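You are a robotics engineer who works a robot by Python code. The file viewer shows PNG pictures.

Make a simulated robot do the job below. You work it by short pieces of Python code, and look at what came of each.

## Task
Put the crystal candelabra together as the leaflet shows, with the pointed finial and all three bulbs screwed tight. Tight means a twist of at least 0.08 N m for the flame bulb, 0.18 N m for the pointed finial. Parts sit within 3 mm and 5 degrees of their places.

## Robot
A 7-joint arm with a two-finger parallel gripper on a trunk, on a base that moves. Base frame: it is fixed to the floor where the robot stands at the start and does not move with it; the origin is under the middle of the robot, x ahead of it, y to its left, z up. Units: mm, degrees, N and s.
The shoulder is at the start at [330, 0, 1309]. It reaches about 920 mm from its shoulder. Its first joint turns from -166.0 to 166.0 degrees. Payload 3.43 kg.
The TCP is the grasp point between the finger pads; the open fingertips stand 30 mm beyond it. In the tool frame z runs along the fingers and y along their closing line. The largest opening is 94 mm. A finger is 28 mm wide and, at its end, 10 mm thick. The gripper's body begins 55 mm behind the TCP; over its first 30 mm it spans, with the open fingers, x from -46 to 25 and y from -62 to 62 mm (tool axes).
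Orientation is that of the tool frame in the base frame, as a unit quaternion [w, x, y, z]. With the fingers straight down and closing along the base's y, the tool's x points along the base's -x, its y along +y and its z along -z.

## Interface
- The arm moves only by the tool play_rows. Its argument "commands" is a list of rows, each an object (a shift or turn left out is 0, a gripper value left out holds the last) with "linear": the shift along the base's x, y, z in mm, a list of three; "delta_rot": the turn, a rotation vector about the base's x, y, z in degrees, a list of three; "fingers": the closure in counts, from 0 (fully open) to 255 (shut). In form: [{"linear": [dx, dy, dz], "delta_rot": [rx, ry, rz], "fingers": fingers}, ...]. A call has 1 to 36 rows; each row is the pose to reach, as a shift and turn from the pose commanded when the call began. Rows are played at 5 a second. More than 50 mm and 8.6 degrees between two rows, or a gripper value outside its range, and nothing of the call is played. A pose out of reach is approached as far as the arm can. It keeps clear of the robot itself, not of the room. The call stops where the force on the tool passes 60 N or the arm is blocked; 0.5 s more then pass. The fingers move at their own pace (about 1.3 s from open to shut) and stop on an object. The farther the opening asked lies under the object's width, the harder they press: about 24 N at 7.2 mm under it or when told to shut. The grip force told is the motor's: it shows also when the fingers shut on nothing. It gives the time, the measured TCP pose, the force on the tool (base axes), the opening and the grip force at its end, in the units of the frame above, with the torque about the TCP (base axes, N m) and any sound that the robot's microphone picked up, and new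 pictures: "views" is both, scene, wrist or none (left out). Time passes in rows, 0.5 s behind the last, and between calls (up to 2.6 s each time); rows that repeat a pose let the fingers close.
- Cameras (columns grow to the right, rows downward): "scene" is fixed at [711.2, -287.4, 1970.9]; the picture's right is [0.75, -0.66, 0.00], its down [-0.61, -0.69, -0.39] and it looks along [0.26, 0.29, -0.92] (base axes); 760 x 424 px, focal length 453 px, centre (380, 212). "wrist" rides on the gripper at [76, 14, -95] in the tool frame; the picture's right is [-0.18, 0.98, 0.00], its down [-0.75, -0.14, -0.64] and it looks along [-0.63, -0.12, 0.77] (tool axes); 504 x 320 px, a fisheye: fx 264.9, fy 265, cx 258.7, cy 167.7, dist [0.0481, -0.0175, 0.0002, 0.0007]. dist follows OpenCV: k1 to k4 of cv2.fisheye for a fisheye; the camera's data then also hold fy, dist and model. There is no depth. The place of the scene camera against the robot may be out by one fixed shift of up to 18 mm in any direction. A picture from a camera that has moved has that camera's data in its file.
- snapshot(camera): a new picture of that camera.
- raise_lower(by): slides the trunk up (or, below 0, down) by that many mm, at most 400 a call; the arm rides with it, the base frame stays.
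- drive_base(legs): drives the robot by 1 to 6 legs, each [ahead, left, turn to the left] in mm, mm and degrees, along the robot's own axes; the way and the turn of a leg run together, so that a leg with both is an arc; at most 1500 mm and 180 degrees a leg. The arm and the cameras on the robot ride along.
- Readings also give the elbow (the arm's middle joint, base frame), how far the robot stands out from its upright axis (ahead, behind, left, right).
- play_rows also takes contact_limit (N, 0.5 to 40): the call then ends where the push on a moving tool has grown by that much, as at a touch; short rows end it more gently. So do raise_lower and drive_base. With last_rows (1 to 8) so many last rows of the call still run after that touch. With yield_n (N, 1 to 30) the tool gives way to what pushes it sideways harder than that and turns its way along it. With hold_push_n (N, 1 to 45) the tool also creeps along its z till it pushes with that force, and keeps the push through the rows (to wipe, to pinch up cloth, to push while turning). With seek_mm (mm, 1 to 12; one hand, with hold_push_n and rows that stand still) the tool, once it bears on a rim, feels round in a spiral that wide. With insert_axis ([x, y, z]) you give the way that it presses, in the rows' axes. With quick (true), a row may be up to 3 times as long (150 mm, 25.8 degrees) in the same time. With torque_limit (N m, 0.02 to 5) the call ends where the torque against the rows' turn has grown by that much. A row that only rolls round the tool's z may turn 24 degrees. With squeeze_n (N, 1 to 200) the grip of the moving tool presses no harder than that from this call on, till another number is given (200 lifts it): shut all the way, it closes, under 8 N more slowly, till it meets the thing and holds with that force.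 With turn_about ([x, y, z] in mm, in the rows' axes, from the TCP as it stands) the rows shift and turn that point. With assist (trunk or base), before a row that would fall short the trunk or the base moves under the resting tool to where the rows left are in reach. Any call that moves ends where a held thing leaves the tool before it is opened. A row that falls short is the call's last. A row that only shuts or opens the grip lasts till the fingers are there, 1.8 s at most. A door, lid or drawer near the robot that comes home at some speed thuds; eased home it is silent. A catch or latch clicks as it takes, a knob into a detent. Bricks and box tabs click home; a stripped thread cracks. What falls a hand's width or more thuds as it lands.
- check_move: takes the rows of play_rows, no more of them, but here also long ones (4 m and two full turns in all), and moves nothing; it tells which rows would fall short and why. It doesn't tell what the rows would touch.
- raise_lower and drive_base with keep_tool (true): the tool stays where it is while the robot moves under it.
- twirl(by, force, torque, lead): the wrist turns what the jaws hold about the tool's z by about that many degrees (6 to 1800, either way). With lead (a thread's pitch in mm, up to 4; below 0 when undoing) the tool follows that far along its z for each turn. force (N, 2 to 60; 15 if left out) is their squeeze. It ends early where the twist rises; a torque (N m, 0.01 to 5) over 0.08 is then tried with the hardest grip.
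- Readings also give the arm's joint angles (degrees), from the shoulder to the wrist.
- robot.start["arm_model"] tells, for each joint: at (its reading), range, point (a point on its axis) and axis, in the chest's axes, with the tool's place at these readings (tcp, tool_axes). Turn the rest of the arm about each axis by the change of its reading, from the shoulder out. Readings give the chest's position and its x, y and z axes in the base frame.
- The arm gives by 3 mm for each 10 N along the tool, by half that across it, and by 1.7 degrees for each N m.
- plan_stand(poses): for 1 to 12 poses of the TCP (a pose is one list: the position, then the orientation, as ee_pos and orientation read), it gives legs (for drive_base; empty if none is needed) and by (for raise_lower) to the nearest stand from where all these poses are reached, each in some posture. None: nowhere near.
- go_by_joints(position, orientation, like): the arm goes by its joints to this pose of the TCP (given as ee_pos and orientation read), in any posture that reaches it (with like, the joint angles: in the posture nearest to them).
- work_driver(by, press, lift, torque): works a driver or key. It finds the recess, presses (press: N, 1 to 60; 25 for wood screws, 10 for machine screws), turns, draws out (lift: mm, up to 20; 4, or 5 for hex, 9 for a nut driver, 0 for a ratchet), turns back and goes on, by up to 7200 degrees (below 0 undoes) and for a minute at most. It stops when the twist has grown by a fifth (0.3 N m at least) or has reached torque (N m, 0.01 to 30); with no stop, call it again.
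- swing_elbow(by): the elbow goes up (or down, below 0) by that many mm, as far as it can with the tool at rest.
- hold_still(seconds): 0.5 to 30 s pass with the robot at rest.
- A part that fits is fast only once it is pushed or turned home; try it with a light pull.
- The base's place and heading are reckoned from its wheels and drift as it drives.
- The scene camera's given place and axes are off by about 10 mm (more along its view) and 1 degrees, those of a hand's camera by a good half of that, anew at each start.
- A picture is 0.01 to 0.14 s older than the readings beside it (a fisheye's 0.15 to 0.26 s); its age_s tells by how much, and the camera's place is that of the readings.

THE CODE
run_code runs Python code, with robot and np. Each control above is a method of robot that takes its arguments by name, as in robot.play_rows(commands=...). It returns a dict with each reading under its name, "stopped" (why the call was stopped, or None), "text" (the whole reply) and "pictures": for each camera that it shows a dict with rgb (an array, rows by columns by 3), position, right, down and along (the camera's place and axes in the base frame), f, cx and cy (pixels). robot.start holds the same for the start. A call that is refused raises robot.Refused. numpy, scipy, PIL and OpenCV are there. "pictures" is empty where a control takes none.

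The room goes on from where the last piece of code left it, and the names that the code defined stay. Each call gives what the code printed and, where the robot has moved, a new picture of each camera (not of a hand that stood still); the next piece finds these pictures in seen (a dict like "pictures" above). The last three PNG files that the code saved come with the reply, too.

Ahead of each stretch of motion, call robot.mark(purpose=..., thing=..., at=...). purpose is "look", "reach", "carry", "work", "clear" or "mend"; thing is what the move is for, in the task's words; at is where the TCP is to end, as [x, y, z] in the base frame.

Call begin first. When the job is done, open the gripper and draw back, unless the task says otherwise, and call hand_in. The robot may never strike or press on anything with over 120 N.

Request:
begin()

```text
The code runs in /workdir/runs/start0.
t: 0.0
ee_pos: [600.7, -262.0, 1238.9]
orientation: [0.0, 0.0, 1.0, 0.0]
force: [-0.4, 0.1, -0.3]
torque: [-0.02, 0.0, 0.0]
gripper_width: 94.1
finger_force: 0.0
joint angles: [103.3, 97.9, -67.5, 134.6, 111.8, -99.9, 34.7]
elbow: [281.3, -363.6, 1375.3]
trunk travel left (down, up): [-504.0, 106.0]
robot x, y, heading: [-3.2, 2.2, 0.1]
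stands out: [650.0, 450.0, 290.0, 442.0]
chest position: [329.8, 0.4, 1308.6]
chest axes: [[1.0, 0.0, -0.0001], [0.0, 1.0, 0.0001], [0.0001, -0.0001, 1.0]]
at 0 s; pictures: scene, wrist
```

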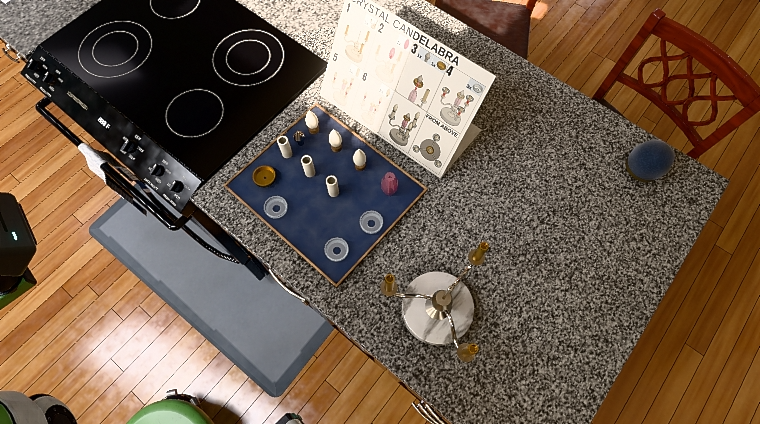

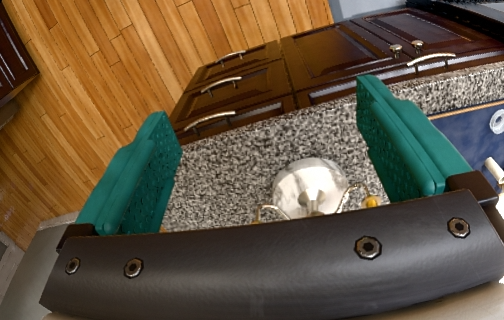

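```python
import numpy as np, cv2
from PIL import Image
print(robot.start.keys())
print(robot.start['text'])
print(robot.start['arm_model'])
for k,p in robot.start['pictures'].items():
    print(k,{a:(b if a!='rgb' else b.shape) for a,b in p.items()})
def crop(p,x0,y0,x1,y1,s,name):
    im=p['rgb'] if isinstance(p,dict) else p
    c=cv2.resize(np.ascontiguousarray(im[y0:y1,x0:x1]),None,fx=s,fy=s,interpolation=cv2.INTER_CUBIC)
    Image.fromarray(c).save(name)
S=robot.start['pictures']['scene']
crop(S,310,0,510,185,6,'a.png')
crop(S,215,95,435,295,5,'b.png')
crop(S,365,225,515,375,6,'c.png')
```

```text
dict_keys(['stopped', 'text', 't', 'ee_pos', 'orientation', 'force', 'torque', 'gripper_width', 'finger_force', 'joint angles', 'elbow', 'trunk travel left (down, up)', 'robot x, y, heading', 'stands out', 'chest position', 'chest axes', 'pictures', 'arm_model'])
t: 0.0
ee_pos: [600.7, -262.0, 1238.9]
orientation: [0.0, 0.0, 1.0, 0.0]
force: [-0.4, 0.1, -0.3]
torque: [-0.02, 0.0, 0.0]
gripper_width: 94.1
finger_force: 0.0
joint angles: [103.3, 97.9, -67.5, 134.6, 111.8, -99.9, 34.7]
elbow: [281.3, -363.6, 1375.3]
trunk travel left (down, up): [-504.0, 106.0]
robot x, y, heading: [-3.2, 2.2, 0.1]
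stands out: [650.0, 450.0, 290.0, 442.0]
chest position: [329.8, 0.4, 1308.6]
chest axes: [[1.0, 0.0, -0.0001], [0.0, 1.0, 0.0001], [0.0001, -0.0001, 1.0]]
{'at': [103.3, 97.93, -67.5, 134.6, 111.77, -99.95, 34.71], 'range': [[-164.0, 164.0], [-66.0, 124.0], [-147.0, 147.0], [2.0, 147.0], [-164.0, 164.0], [-115.0, 115.0], [-172.0, 172.0]], 'point': [[-0.2, 0.1, 100.3], [-0.2, 0.1, 0.3], [-25.5, -107.2, 15.6], [-50.5, -363.5, 65.7], [52.6, -334.4, 97.6], [270.4, -261.7, 136.2], [270.4, -261.6, 66.2]], 'axis': [[0.0001, -0.0001, -1.0], [-0.9732, 0.23, -0.0001], [-0.2279, -0.9639, 0.138], [-0.3433, 0.2121, 0.915], [0.8088, 0.562, 0.1731], [0.5708, -0.8211, -0.0009], [-0.0002, 0.001, -1.0]], 'slides': [False, False, False, False, False, False, False], 'tcp': [270.3, -261.5, -68.8], 'tool_axes': [[-1.0, -0.0017, 0.0002], [-0.0017, 1.0, 0.001], [-0.0002, 0.001, -1.0]]}
scene {'position': array([ 711.2, -287.4, 1970.9]), 'right': array([ 0.7477, -0.664 ,  0.    ]), 'down': array([-0.6123, -0.6895, -0.387 ]), 'along': array([ 0.257 ,  0.2893, -0.9221]), 'f': 453.2, 'cx': 380.0, 'cy': 212.0, 'age_s': 0.021, 'rgb': (424, 760, 3)}
wrist {'position': array([ 525.2, -247.6, 1334.8]), 'right': array([1.823e-01, 9.832e-01, 5.000e-04]), 'down': array([ 0.7539, -0.1401,  0.6418]), 'along': array([ 0.6312, -0.1165, -0.7668]), 'f': 264.9, 'cx': 258.7, 'cy': 167.7, 'fy': 265.0, 'dist': array([ 0.0481, -0.0175,  0.0002,  0.0007]), 'model': 'fisheye', 'age_s': 0.243, 'rgb': (320, 504, 3)}
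at 0 s; pictures: a.png, b.png, c.png
```

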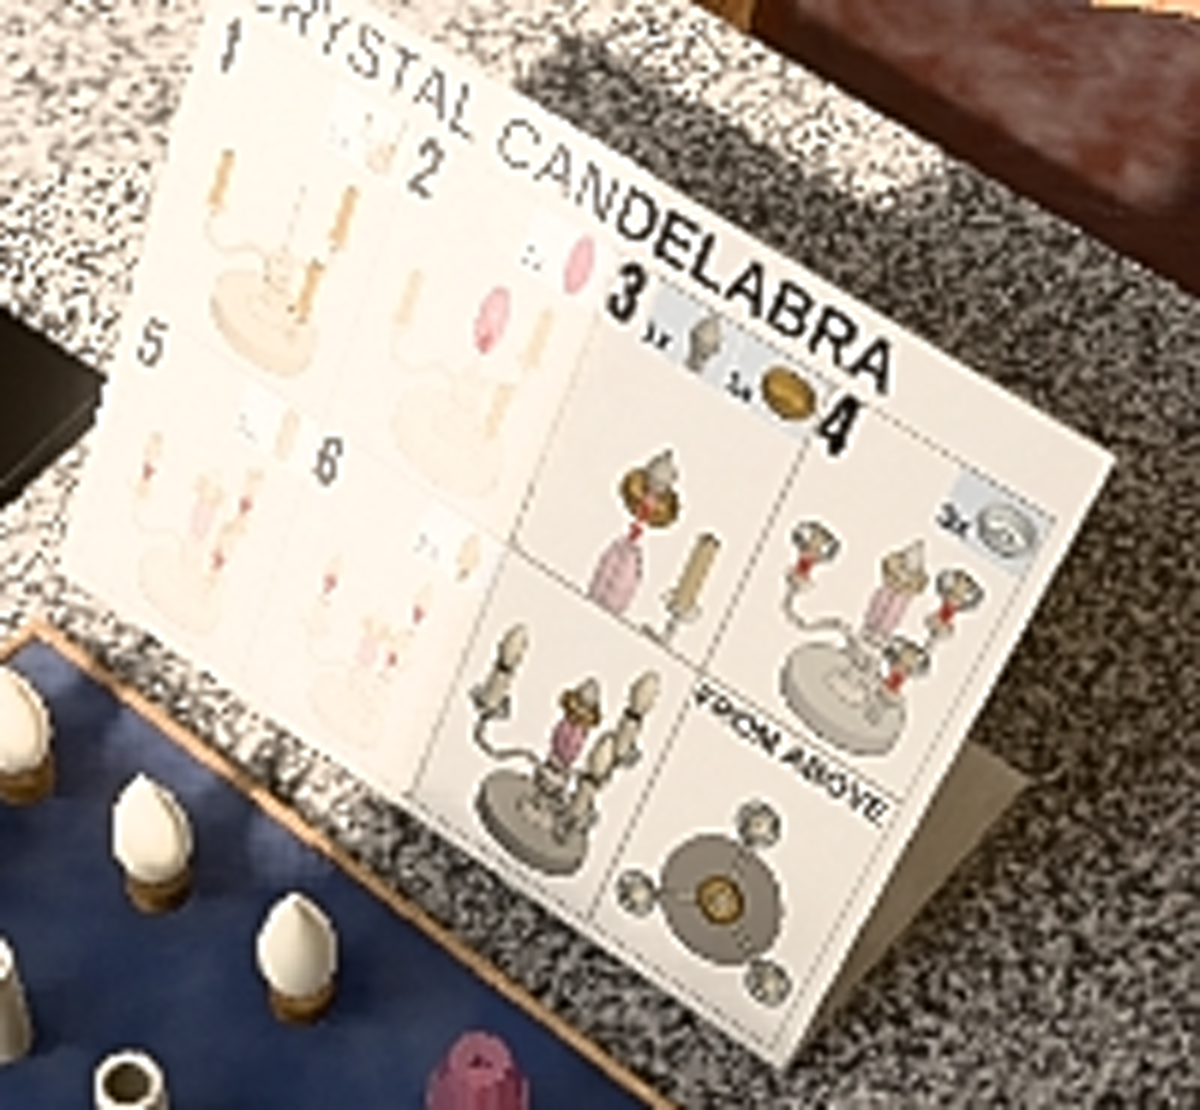

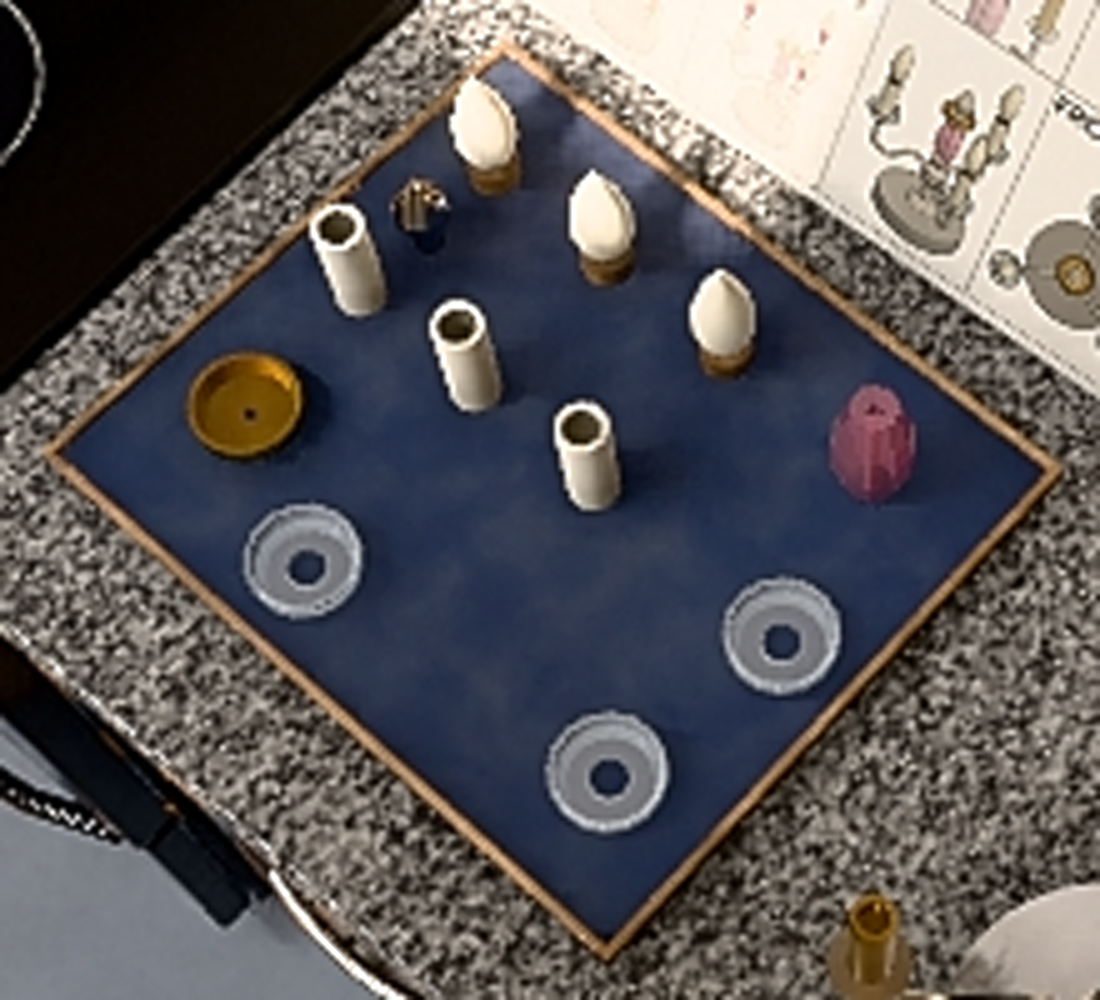

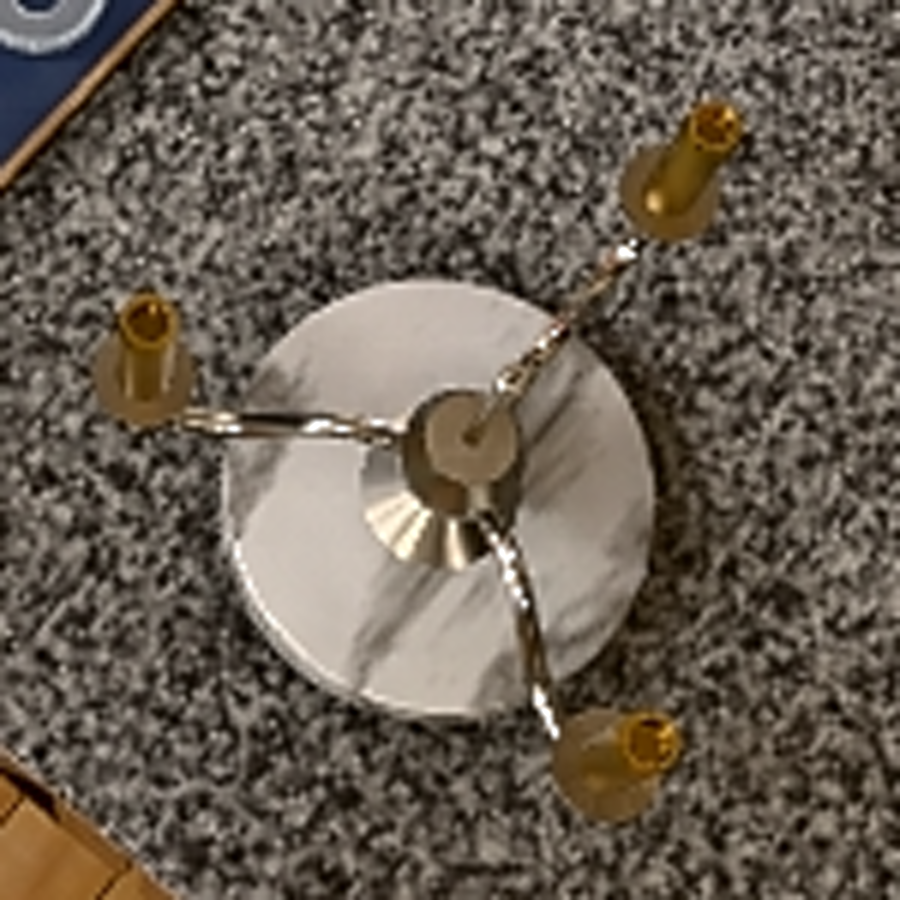

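```python
import time
def avg(cam,n=8):
    ps=[robot.snapshot(camera=cam)['pictures'][cam] for i in range(n)]
    p=dict(ps[-1]); p['f32']=np.mean([q['rgb'].astype(np.float32) for q in ps],0); p['rgb']=p['f32'].round().astype(np.uint8)
    return p
t=time.time()
S0=avg('scene',16); W0=avg('wrist',8)
print(time.time()-t)
src=np.float32([[310+222/6,-45/6],[310+1114/6,458/6],[310+783/6,1066/6],[310+58/6,570/6]])-0.42
dst=np.float32([[0,0],[1400,0],[1400,990],[0,990]])
H=cv2.getPerspectiveTransform(src,dst)
L=cv2.warpPerspective(S0['f32'],H,(1400,990),flags=cv2.INTER_LANCZOS4)
Image.fromarray(np.clip(L,0,255).astype(np.uint8)).save('a.png')
L2=np.clip((L-np.array([215,195,175]))/np.array([40,60,70]),0,1)*255
Image.fromarray(L2.astype(np.uint8)).save('b.png')
crop(W0,200,110,440,250,5,'c.png')
```

```text
10.286236047744751
at 0 s; pictures: a.png, b.png, c.png
```

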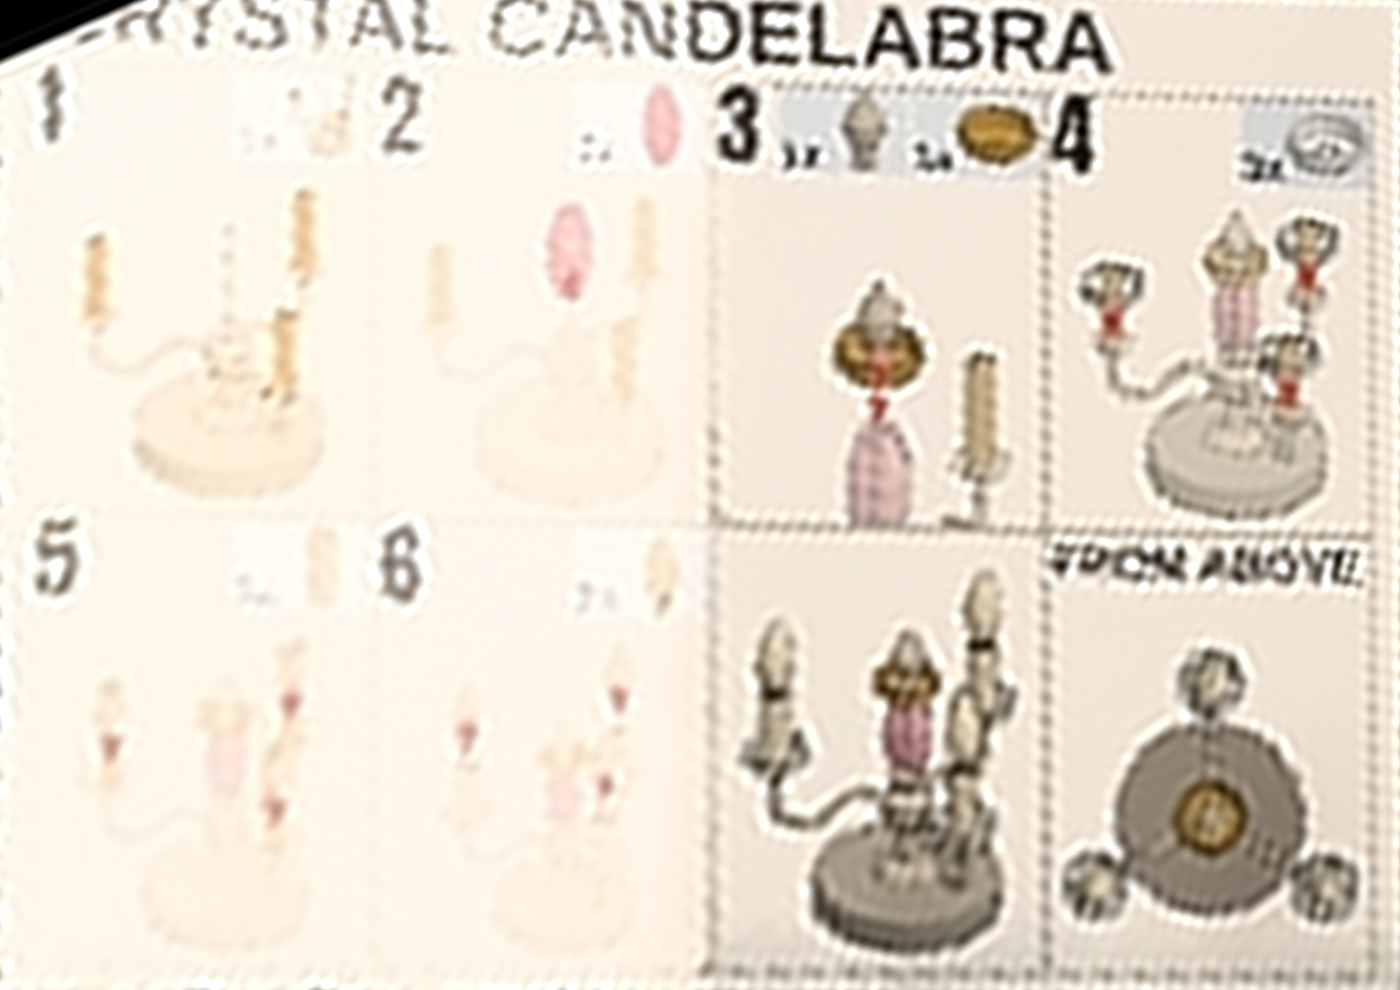

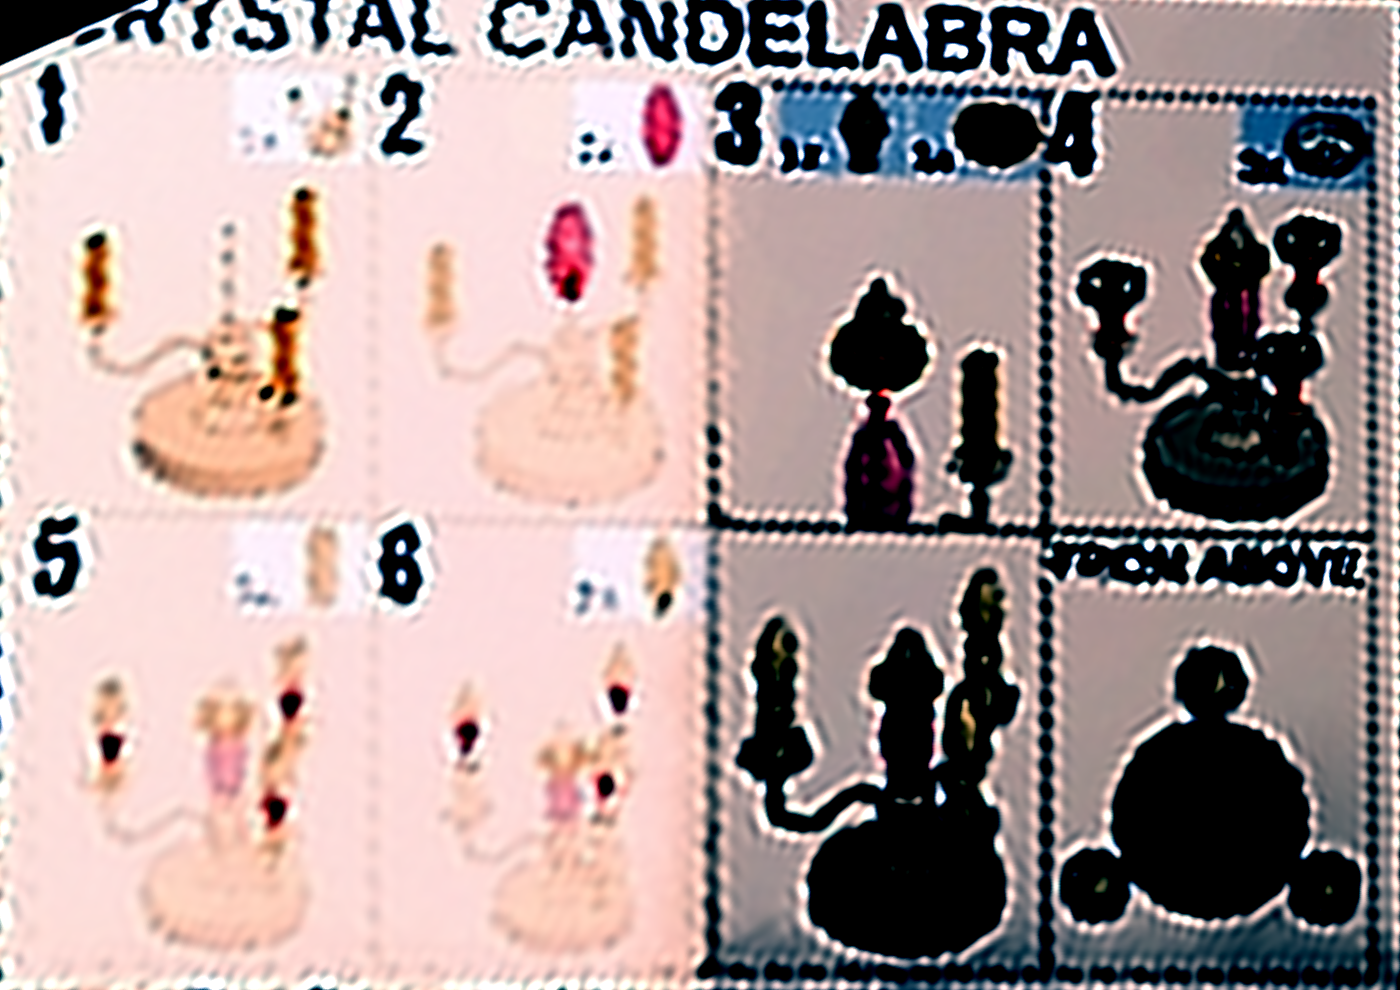

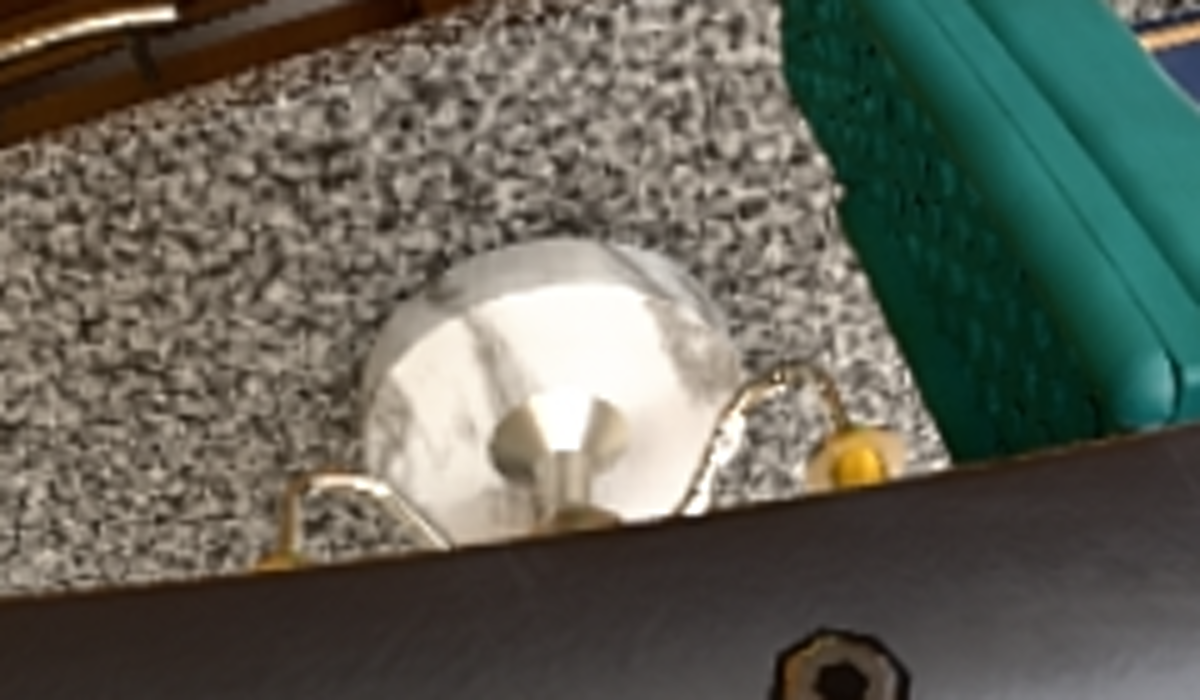

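```python
from scipy.spatial.transform import Rotation as Rot
from scipy.optimize import least_squares
np.set_printoptions(precision=2,suppress=True,linewidth=160)
def camR(p):
    M=np.array([p['right'],p['down'],p['along']]).T
    u,s,vt=np.linalg.svd(M); return u@vt
def ray_c(p,uv):
    uv=np.atleast_2d(np.array(uv,float))
    x=(uv[:,0]-p['cx'])/p['f']; y=(uv[:,1]-p['cy'])/p.get('fy',p['f'])
    if p.get('model')=='fisheye':
        rd=np.hypot(x,y); th=rd.copy(); k=p['dist']
        for i in range(12):
            t2=th*th
            th=th-(th*(1+k[0]*t2+k[1]*t2**2+k[2]*t2**3+k[3]*t2**4)-rd)/(1+3*k[0]*t2+5*k[1]*t2**2+7*k[2]*t2**3+9*k[3]*t2**4)
        s=np.sin(th)/np.maximum(rd,1e-9)
        return np.c_[x*s,y*s,np.cos(th)]
    d=np.c_[x,y,np.ones(len(x))]; return d/np.linalg.norm(d,axis=1)[:,None]
def ray(p,uv): return ray_c(p,uv)@camR(p).T
def proj_c(p,c):
    if p.get('model')=='fisheye':
        r=np.hypot(c[:,0],c[:,1]); th=np.arctan2(r,c[:,2]); k=p['dist']; t2=th*th
        rd=th*(1+k[0]*t2+k[1]*t2**2+k[2]*t2**3+k[3]*t2**4); s=rd/np.maximum(r,1e-9)
        return np.c_[p['cx']+p['f']*c[:,0]*s,p['cy']+p['fy']*c[:,1]*s]
    return np.c_[p['cx']+p['f']*c[:,0]/c[:,2],p['cy']+p['f']*c[:,1]/c[:,2]]
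def proj(p,X):
    X=np.atleast_2d(np.array(X,float)); return proj_c(p,(X-p['position'])@camR(p))
def onz(p,uv,z):
    d=ray(p,uv); t=(z-p['position'][2])/d[:,2]; return p['position']+d*t[:,None]
def tri(obs):
    A=np.zeros((3,3));b=np.zeros(3)
    for p,uv in obs:
        d=ray(p,uv)[0]; M=np.eye(3)-np.outer(d,d); A+=M; b+=M@p['position']
    X=np.linalg.solve(A,b)
    r=least_squares(lambda X:np.concatenate([proj(p,X)[0]-uv for p,uv in obs]),X)
    return r.x,r.fun
def cp(x0,y0,s,u,v): return np.array([x0+(u+.5)/s-.5,y0+(v+.5)/s-.5])
print('marble top',tri([(S0,cp(365,225,6,441,496)),(W0,cp(200,110,5,560,437))]))
print('left cup',tri([(S0,cp(365,225,6,143,378)),(W0,cp(200,110,5,856,465))]))
print('tray corner',tri([(S0,cp(215,95,5,607,955)),(W0,(415,117))]))
print('pan',tri([(S0,cp(215,95,5,609,778)),(W0,(499,120))]))
for n,uv in dict(c0=(50,455),c1=(505,45),c2=(1060,467),c3=(607,955),pink=(873,480),amber=(250,413),pan1=(307,567),pan2=(609,778),pan3=(781,641),s1=(360,292),s2=(475,387),s3=(595,487),b1=(495,178),b2=(609,265),b3=(727,358),fin=(430,240)).items():
    print(n,onz(S0,cp(215,95,5,*uv),920))
print('leaflet bottom',onz(S0,src[2:],915))
# rectified views on counter plane
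def ortho(p,z,x0,x1,y0,y1,s=1,key='rgb'):
    xs=np.arange(x1,x0,-1/s); ys=np.arange(y1,y0,-1/s)
    Y,X=np.meshgrid(ys,xs); P=np.c_[X.ravel(),Y.ravel(),np.full(X.size,z)]
    uv=proj(p,P).astype(np.float32).reshape(X.shape+(2,))
    return cv2.remap(p[key],uv[...,0],uv[...,1],cv2.INTER_CUBIC)
Image.fromarray(np.vstack([ortho(S0,915,550,1300,-550,450),ortho(W0,915,550,1000,-550,450)])).save('a.png')
```

```text
marble top (array([ 938.53, -218.71,  952.87]), array([-2.68, -2.83, -3.74,  0.35]))
left cup (array([ 866.02, -127.3 , 1053.15]), array([-3.84, -2.69, -3.78,  0.76]))
tray corner (array([790.29, -12.7 , 936.16]), array([-9.02, -3.68, -7.45,  3.25]))
pan (array([ 793.04,   86.11, 1003.57]), array([-39.34,  -8.6 , -30.96,  15.78]))
c0 [[753.56 363.52 920.  ]]
c1 [[1087.68  407.59  920.  ]]
c2 [[1138.15   12.81  920.  ]]
c3 [[801.84 -29.38 920.  ]]
pink [[1061.27   71.19  920.  ]]
amber [[844.98 314.78 920.  ]]
pan1 [[815.07 224.84 920.  ]]
pan2 [[858.08  37.42 920.  ]]
pan3 [[967.59  35.75 920.  ]]
s1 [[931.33 334.58 920.  ]]
s2 [[941.84 249.13 920.  ]]
s3 [[952.09 162.84 920.  ]]
b1 [[1029.27  342.78  920.  ]]
b2 [[1040.92  259.42  920.  ]]
b3 [[1051.42  174.75  920.  ]]
fin [[978.84 335.27 920.  ]]
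leaflet bottom [[1188.09   13.33  915.  ]
 [1116.41  428.21  915.  ]]
at 0 s; pictures: a.png
```

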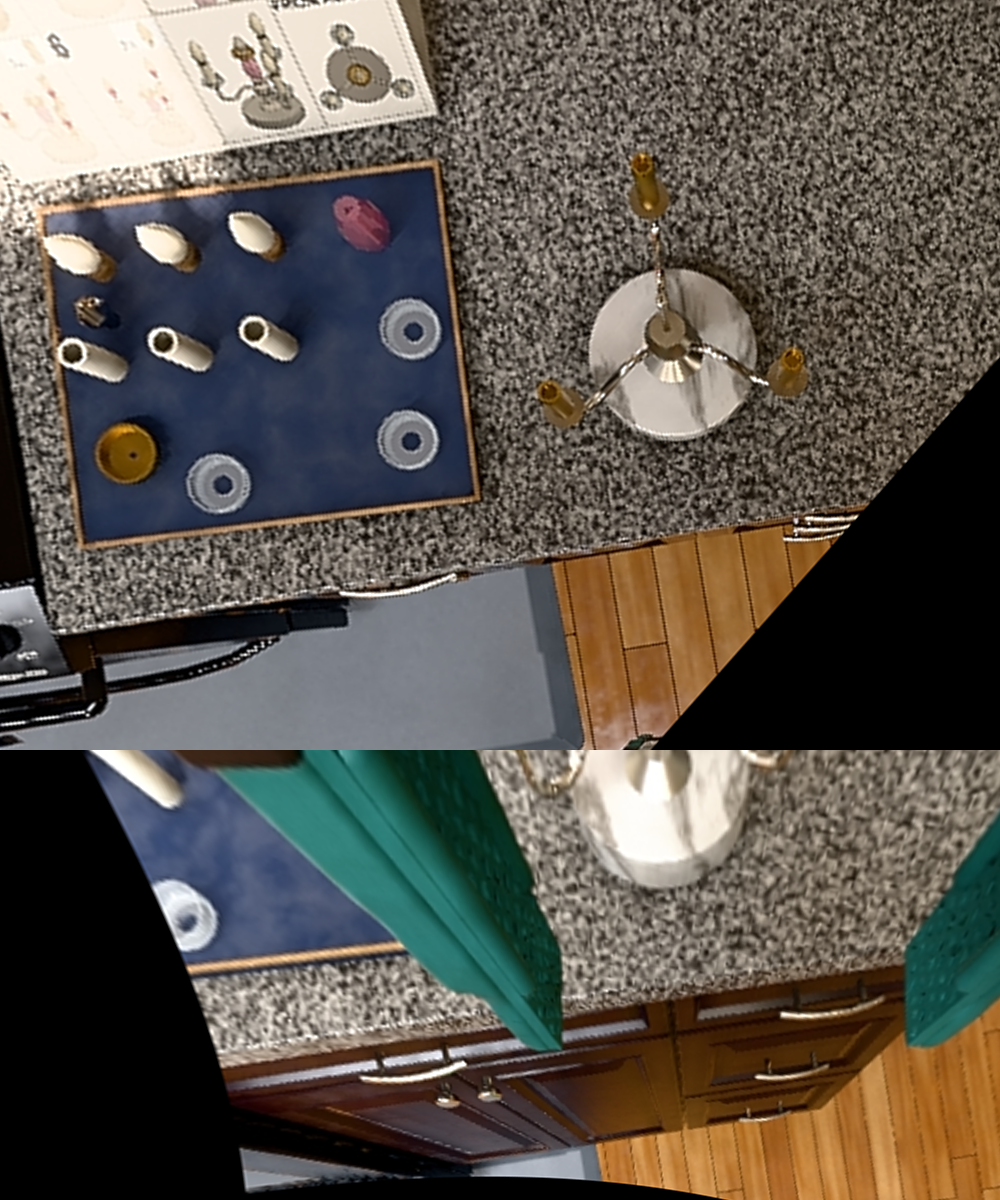

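```python
def qyaw(a):
    q=(Rot.from_euler('z',a,degrees=True)*Rot.from_quat([0,1,0,0])).as_quat(); return [q[3],q[0],q[1],q[2]]
P=[[1029,343,960],[1029,343,1200],[1061,71,950],[815,225,945],[1065,-200,1230],[1065,-200,1070],[866,-127,1230],[900,-330,1230],[900,-330,1070],[858,37,945]]
r=robot.plan_stand(poses=[p+qyaw(0) for p in P]); print(r)
for uv,z in [((180,392),100),((180,392),300),((200,405),300),((35,240),1500),((35,240),1700),((75,410),1400),((100,165),800),((260,275),800),((45,105),800),((330,330),0),((275,397),0),((90,230),0)]:
    print(uv,z,onz(S0,uv,z))
crop(S0,0,80,340,424,3,'a.png')
```

```text
{'stopped': None, 'text': 'legs: [[300.0, 0.0, 0.0]]\nby: 0.0', 'legs': [[300.0, 0.0, 0.0]], 'by': 0.0, 'pictures': {}}
(180, 392) 100 [[161.35 249.15 100.  ]]
(180, 392) 300 [[220.13 191.79 300.  ]]
(200, 405) 300 [[248.87 111.44 300.  ]]
(35, 240) 1500 [[ 536.96   87.03 1500.  ]]
(35, 240) 1700 [[ 610.96  -72.   1700.  ]]
(75, 410) 1400 [[ 442.42  -59.82 1400.  ]]
(100, 165) 800 [[523.37 736.27 800.  ]]
(260, 275) 800 [[679.87 155.7  800.  ]]
(45, 105) 800 [[ 498.14 1041.63  800.  ]]
(330, 330) 0 [[740.23  65.35   0.  ]]
(275, 397) 0 [[407.93   7.71   0.  ]]
(90, 230) 0 [[ 194.46 1156.58   -0.  ]]
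at 0 s; pictures: scene, wrist, a.png
```

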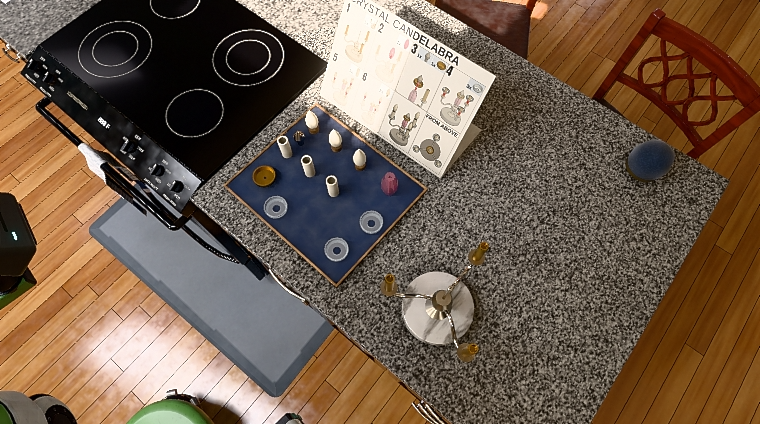

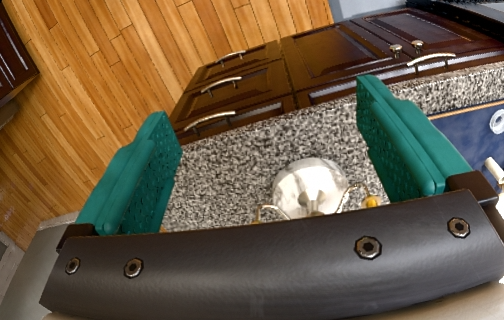

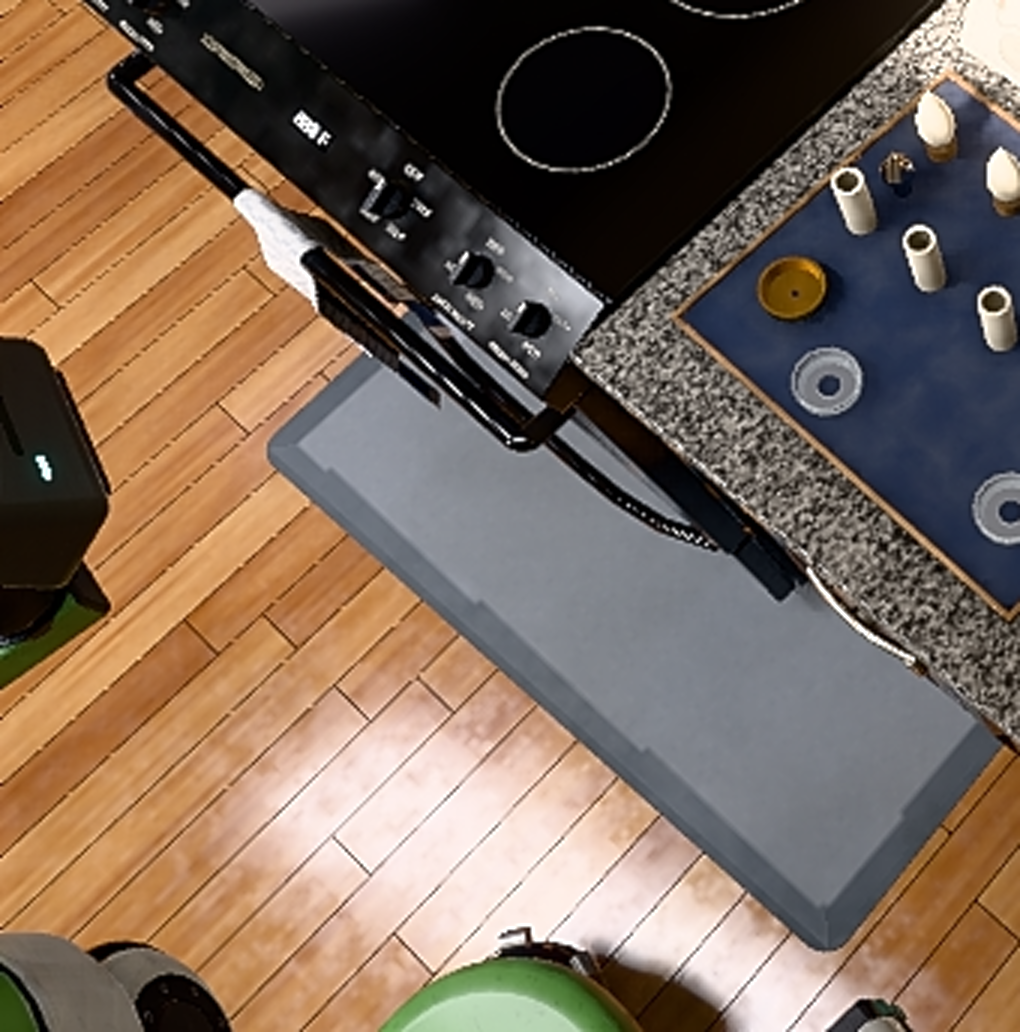

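```python
AM=robot.start['arm_model']; q0=np.array(AM['at']); RNG=np.array(AM['range']); PT=np.array(AM['point']); AX=np.array(AM['axis']); AX/=np.linalg.norm(AX,axis=1)[:,None]
def fk(q):
    R=np.eye(3);t=np.zeros(3);pts=[]
    for i in range(7):
        Ri=Rot.from_rotvec(AX[i]*np.radians(q[i]-q0[i])).as_matrix()
        pts.append(R@PT[i]+t)
        t=R@(PT[i]-Ri@PT[i])+t; R=R@Ri
    return R@np.array(AM['tcp'])+t,R@np.array(AM['tool_axes']).T,np.array(pts)
def Ryaw(a): return (Rot.from_euler('z',a,degrees=True)*Rot.from_quat([0,1,0,0])).as_matrix()
def ik(p,R,chest,qi=None):
    qi=q0 if qi is None else qi
    mid=RNG.mean(1);half=(RNG[:,1]-RNG[:,0])/2
    def f(q):
        a,B,_=fk(q); return np.r_[a+chest-p,Rot.from_matrix(B@R.T).as_rotvec()*300,3*((q-mid)/half)**3]
    r=least_squares(f,qi,bounds=(RNG[:,0],RNG[:,1])); return r.x,np.linalg.norm(r.fun[:6]),fk(r.x)[2][3]+chest
for dx,dy,dz in [(150,0,0),(200,0,0),(250,0,0),(200,60,0),(200,0,-100),(200,0,80)]:
    ch=np.array([330+dx,dy,1309+dz]); 
    r=robot.plan_stand(poses=[list(np.array(p,float)-[dx,dy,dz])+qyaw(0) for p in P]); print((dx,dy,dz),r['text'].replace('\n',' '))
    for p in P:
        q,e,el=ik(np.array(p),Ryaw(0),ch); print('  ',p,q.round(0),round(e,1),el.round(0))
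```

```text
(150, 0, 0) legs: [[150.0, 0.0, 0.0]] by: 0.0
   [1029, 343, 960] [ -4.  76. -93.  67.  79. -82.  73.] 0.0 [ 836.   63. 1220.]
   [1029, 343, 1200] [ -3.  99. -88.  71.  98. -95.  75.] 0.0 [ 844.   55. 1370.]
   [1061, 71, 950] [ 31.  77. -99.  88.  77. -80.  59.] 0.0 [ 808. -153. 1219.]
   [815, 225, 945] [  24.   77. -112.  128.   66.  -82.  108.] 0.0 [ 822. -113. 1213.]
   [1065, -200, 1230] [ 53. 102. -85.  80. 101. -97.  28.] 0.0 [ 730. -265. 1389.]
   [1065, -200, 1070] [ 54.  89. -94.  84.  89. -86.  30.] 0.0 [ 730. -276. 1299.]
   [866, -127, 1230] [ 77. 103. -74. 130. 110. -94.  56.] 0.0 [ 599. -341. 1401.]
   [900, -330, 1230] [ 83. 102. -81. 103. 104. -95.  21.] 0.0 [ 559. -354. 1395.]
   [900, -330, 1070] [ 84.  90. -96. 107.  89. -84.  23.] 0.0 [ 559. -364. 1308.]
   [858, 37, 945] [  54.   78. -114.  132.   65.  -81.   83.] 0.0 [ 720. -270. 1218.]
(200, 0, 0) legs: [[75.0, 0.0, 0.0]] by: 0.0
   [1029, 343, 960] [  1.  77. -98.  82.  78. -81.  83.] 0.0 [ 891.   33. 1224.]
   [1029, 343, 1200] [  2. 100. -87.  85. 100. -94.  84.] 0.0 [ 896.   27. 1375.]
   [1061, 71, 950] [  37.   78. -103.  101.   75.  -80.   67.] 0.0 [ 841. -185. 1222.]
   [815, 225, 945] [  23.   76. -115.  135.   63.  -83.  116.] 0.0 [ 871. -109. 1206.]
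   [1065, -200, 1230] [ 61. 102. -83.  93. 103. -96.  34.] 0.0 [ 738. -298. 1393.]
   [1065, -200, 1070] [ 62.  90. -95.  97.  89. -85.  36.] 0.0 [ 739. -308. 1304.]
   [866, -127, 1230] [ 83. 103. -71. 138. 113. -93.  58.] 0.0 [ 608. -352. 1403.]
   [900, -330, 1230] [ 91. 103. -79. 112. 106. -95.  22.] 0.0 [ 559. -361. 1397.]
   [900, -330, 1070] [ 91.  91. -96. 115.  88. -84.  24.] 0.0 [ 560. -372. 1312.]
   [858, 37, 945] [  57.   78. -119.  140.   60.  -82.   88.] 0.1 [ 753. -283. 1214.]
(250, 0, 0) legs: [] by: 0.0
   [1029, 343, 960] [   3.   78. -100.   94.   77.  -81.   93.] 0.0 [ 943.   15. 1227.]
   [1029, 343, 1200] [  4. 100. -85.  97. 101. -93.  93.] 0.0 [ 946.   10. 1379.]
   [1061, 71, 950] [  41.   78. -106.  112.   73.  -80.   74.] 0.0 [ 876. -210. 1224.]
   [815, 225, 945] [  21.   75. -118.  141.   59.  -85.  125.] 0.1 [ 921.  -98. 1197.]
   [1065, -200, 1230] [ 69. 103. -81. 105. 105. -95.  38.] 0.0 [ 746. -322. 1396.]
   [1065, -200, 1070] [ 69.  91. -96. 109.  89. -84.  40.] 0.0 [ 749. -332. 1309.]
   [866, -127, 1230] [ 90. 103. -66. 146. 117. -92.  59.] 0.1 [ 614. -359. 1405.]
   [900, -330, 1230] [ 99. 103. -77. 119. 107. -95.  22.] 0.0 [ 559. -361. 1398.]
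   [900, -330, 1070] [ 99.  91. -97. 123.  87. -83.  24.] 0.0 [ 560. -372. 1314.]
   [858, 37, 945] [  73.   49. -117.  147.   47. -112.   76.] 0.6 [ 692. -246. 1053.]
(200, 60, 0) legs: [[75.0, 0.0, 0.0]] by: 0.0
   [1029, 343, 960] [  10.   78. -100.   92.   78.  -81.   84.] 0.0 [ 892.   33. 1227.]
   [1029, 343, 1200] [ 11. 100. -86.  94. 101. -94.  84.] 0.0 [ 895.   27. 1378.]
   [1061, 71, 950] [  44.   78. -103.  102.   75.  -80.   61.] 0.0 [ 817. -162. 1223.]
   [815, 225, 945] [  34.   77. -118.  140.   60.  -84.  111.] 0.1 [ 844. -113. 1206.]
   [1065, -200, 1230] [ 63. 102. -84.  87. 102. -96.  25.] 0.0 [ 727. -246. 1391.]
   [1065, -200, 1070] [ 64.  89. -95.  91.  89. -85.  27.] 0.0 [ 726. -257. 1302.]
   [866, -127, 1230] [ 89. 103. -73. 134. 111. -93.  47.] 0.0 [ 570. -299. 1402.]
   [900, -330, 1230] [ 91. 102. -82. 102. 104. -95.  12.] 0.0 [ 559. -302. 1395.]
   [900, -330, 1070] [ 91.  90. -96. 106.  89. -84.  14.] 0.0 [ 558. -312. 1308.]
   [858, 37, 945] [  67.   78. -119.  141.   60.  -82.   78.] 0.1 [ 698. -260. 1217.]
(200, 0, -100) legs: [[75.0, 0.0, 0.0]] by: 0.0
   [1029, 343, 960] [  2.  88. -95.  87.  88. -85.  86.] 0.0 [ 902.   24. 1194.]
   [1029, 343, 1200] [  -1.  107.  -81.   78.  105. -102.   81.] 0.0 [ 881.   42. 1326.]
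   [1061, 71, 950] [ 37.  88. -97. 106.  87. -83.  69.] 0.0 [ 847. -196. 1195.]
   [815, 225, 945] [  23.   89. -102.  141.   80.  -83.  119.] 0.1 [ 886. -109. 1196.]
   [1065, -200, 1230] [  58.  110.  -77.   85.  109. -104.   31.] 0.0 [ 743. -276. 1342.]
   [1065, -200, 1070] [ 62.  98. -88.  96.  98. -91.  35.] 0.0 [ 737. -305. 1262.]
   [866, -127, 1230] [  82.  109.  -57.  129.  126. -101.   56.] 0.0 [ 609. -337. 1348.]
   [900, -330, 1230] [  89.  109.  -71.  103.  114. -103.   20.] 0.0 [ 569. -345. 1344.]
   [900, -330, 1070] [ 91.  99. -86. 115. 100. -90.  23.] 0.0 [ 558. -367. 1267.]
   [858, 37, 945] [  57.   87. -102.  147.   78.  -86.   90.] 1.0 [ 760. -291. 1180.]
(200, 0, 80) legs: [[75.0, 75.0, 0.0]] by: 0.0
   [1029, 343, 960] [ -2.  67. -95.  74.  69. -79.  79.] 0.0 [ 868.   48. 1241.]
   [1029, 343, 1200] [  2.  93. -92.  88.  94. -89.  85.] 0.0 [ 901.   23. 1411.]
   [1061, 71, 950] [  36.   67. -103.   93.   65.  -79.   62.] 0.0 [ 825. -166. 1234.]
   [815, 225, 945] [  26.   63. -120.  126.   51.  -84.  109.] 0.0 [ 835. -113. 1206.]
   [1065, -200, 1230] [ 62.  96. -89.  97.  96. -90.  35.] 0.0 [ 738. -307. 1431.]
   [1065, -200, 1070] [ 61.  82. -99.  94.  81. -81.  35.] 0.0 [ 741. -302. 1331.]
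   [866, -127, 1230] [ 83.  98. -84. 142. 100. -87.  60.] 0.1 [ 612. -359. 1444.]
   [900, -330, 1230] [ 91.  97. -88. 115.  97. -89.  24.] 0.0 [ 558. -369. 1437.]
   [900, -330, 1070] [  90.   83. -103.  112.   79.  -80.   24.] 0.0 [ 564. -368. 1338.]
   [858, 37, 945] [  60.   66. -126.  131.   48.  -83.   82.] 0.0 [ 721. -270. 1217.]
at 0 s; pictures: scene, wrist
```

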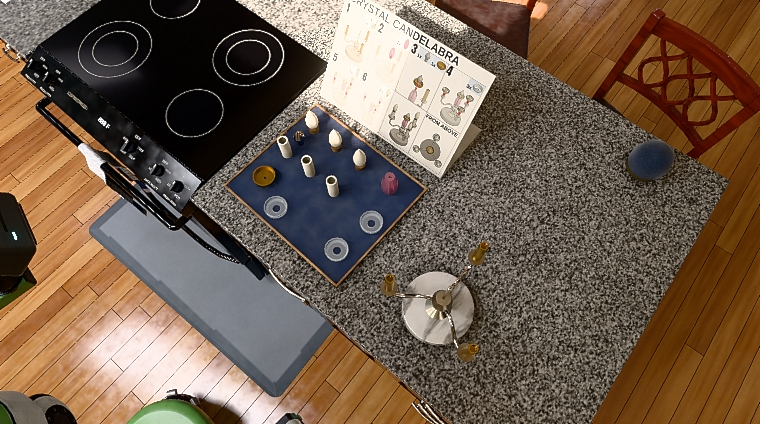

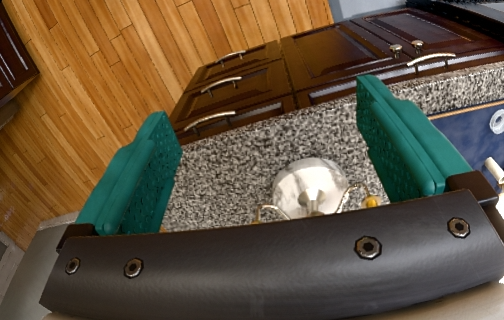

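```python
e=np.array(robot.start['ee_pos'])
for dx in (150,180):
    rows=[{'linear':list(np.array(p,float)-[dx,0,0]-e)} for p in [[1061,71,950],[1029,343,960],[1029,343,1200],[815,225,945],[1065,-200,1250],[900,-330,1070],[858,37,945]]]
    print(dx,robot.check_move(commands=rows)['text'])
```

```text
150 every row is in reach
180 every row is in reach
at 0 s; pictures: scene, wrist
```

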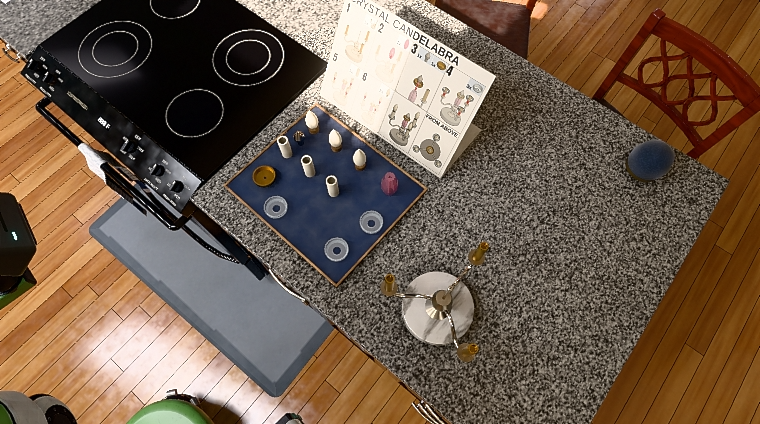

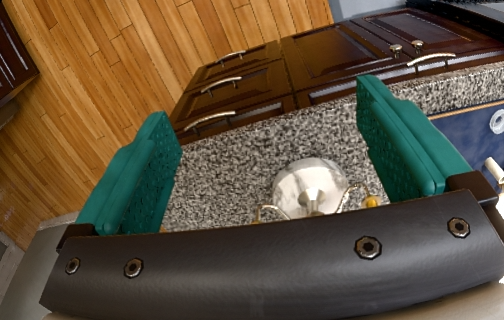

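```python
robot.mark(purpose='reach',thing='pink crystal',at=[1055,71,955])
r=robot.drive_base(legs=[[160,0,0]]); print(r['text'])
VIEWS={}
def Rq(q): return Rot.from_quat([q[1],q[2],q[3],q[0]]).as_matrix()
def look(name,n=6):
    rs=[robot.snapshot(camera='wrist') for i in range(n)]
    ps=[r['pictures']['wrist'] for r in rs]
    p=dict(ps[-1]); p['f32']=np.mean([q['rgb'].astype(np.float32) for q in ps],0); p['rgb']=p['f32'].round().astype(np.uint8)
    p['snap']={k:v for k,v in rs[-1].items() if k!='pictures'}
    p['rd']={k:v for k,v in LAST.items() if k!='pictures'}
    VIEWS[name]=p; return p
LAST=r
W1=look('w1'); print(W1['snap']); print({a:b for a,b in W1.items() if a in('position','right','down','along','age_s')})
crop(W1,130,40,430,250,4,'a.png')
```

```text
t: 1.7
ee_pos: [754.7, -262.3, 1239.6]
orientation: [-0.001, 0.001, 1.0, 0.0]
force: [-0.1, -0.1, -0.7]
torque: [-0.03, 0.01, 0.01]
gripper_width: 94.1
finger_force: 0.0
joint angles: [103.3, 97.9, -67.5, 134.6, 111.8, -100.0, 34.7]
elbow: [434.9, -364.0, 1376.6]
trunk travel left (down, up): [-504.0, 106.0]
robot x, y, heading: [157.5, 0.7, -0.1]
stands out: [651.0, 449.0, 290.0, 442.0]
chest position: [485.8, -0.4, 1308.4]
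chest axes: [[1.0, -0.0018, -0.0008], [0.0018, 1.0, 0.0001], [0.0008, -0.0001, 1.0]]
{'stopped': None, 'text': 'taken', 'taken': ''}
{'position': array([ 679.4, -247.9, 1335.3]), 'right': array([ 0.18,  0.98, -0.  ]), 'down': array([ 0.76, -0.14,  0.64]), 'along': array([ 0.63, -0.12, -0.77]), 'age_s': 0.244}
at 2 s; pictures: scene, wrist, a.png
```

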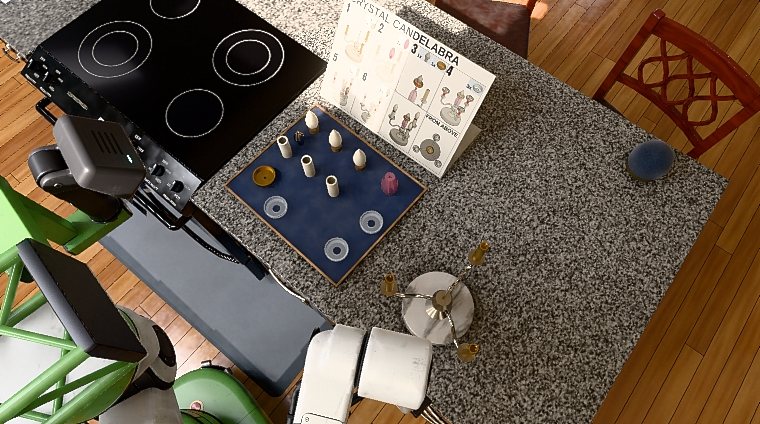

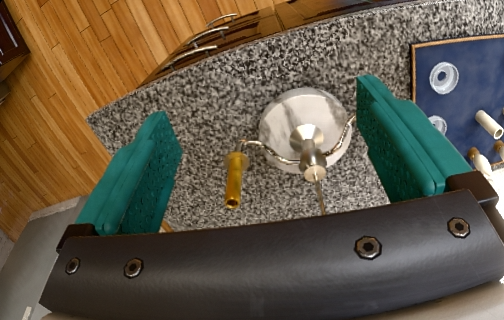

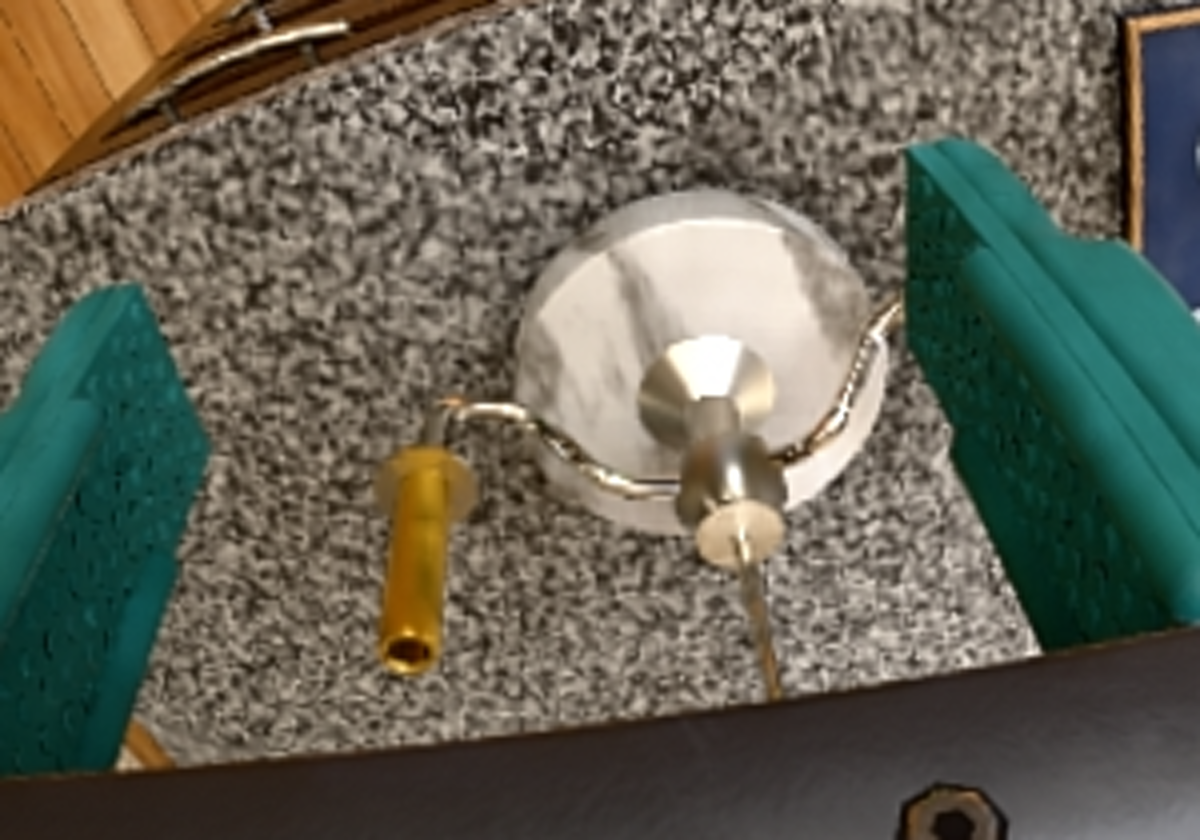

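```python
W0['rd']={k:v for k,v in robot.start.items() if k not in('pictures','arm_model')}; VIEWS['w0']=W0
for n in('w0','w1'):
    p=VIEWS[n]; R=Rq(p['rd']['orientation']); print(p['rd']['orientation'],p['rd']['ee_pos'],R.T@(p['position']-p['rd']['ee_pos'])); print((R.T@camR(p)).round(4).tolist())
S1=avg('scene',12)
L=cv2.warpPerspective(S1['f32'],H,(1400,990),flags=cv2.INTER_LANCZOS4)
Image.fromarray(np.clip(L,0,255).astype(np.uint8)).save('b.png')
Image.fromarray(np.vstack([ortho(p,915,700,1100,-600,300) for p in (S0,W0,W1)])).save('a.png')
print('right top',tri([(S0,cp(365,225,6,651,742)),(W1,cp(130,40,4,409,653))]))
print('right cup',tri([(S0,cp(365,225,6,607,767)),(W1,cp(130,40,4,428,485))]))
print('collar',tri([(S0,cp(365,225,6,470,437)),(W1,cp(130,40,4,740,535))]))
print('marble',tri([(W0,cp(200,110,5,560,437)),(W1,cp(130,40,4,708,391))]))
```

```text
[0.0, 0.0, 1.0, 0.0] [600.7, -262.0, 1238.9] [ 75.5  14.4 -95.9]
[[-0.1823, -0.7539, -0.6312], [0.9833, -0.1401, -0.1166], [-0.0006, -0.6419, 0.7668]]
[-0.001, 0.001, 1.0, 0.0] [754.7, -262.3, 1239.6] [ 75.52  14.25 -95.55]
[[-0.1816, -0.7545, -0.6307], [0.9834, -0.1394, -0.1164], [-0.0001, -0.6414, 0.7672]]
right top (array([ 899.12, -324.87, 1122.97]), array([-1.61, -4.1 , -3.01, -0.5 ]))
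right cup (array([ 900.44, -325.3 , 1041.  ]), array([-1.38, -3.66, -2.92, -0.53]))
collar (array([ 937.99, -217.94, 1050.18]), array([-2.6 , -2.56, -2.62,  0.34]))
marble (array([ 942.77, -211.23,  949.36]), array([-0.38,  0.02,  0.32, -0.03]))
at 2 s; pictures: b.png, a.png
```

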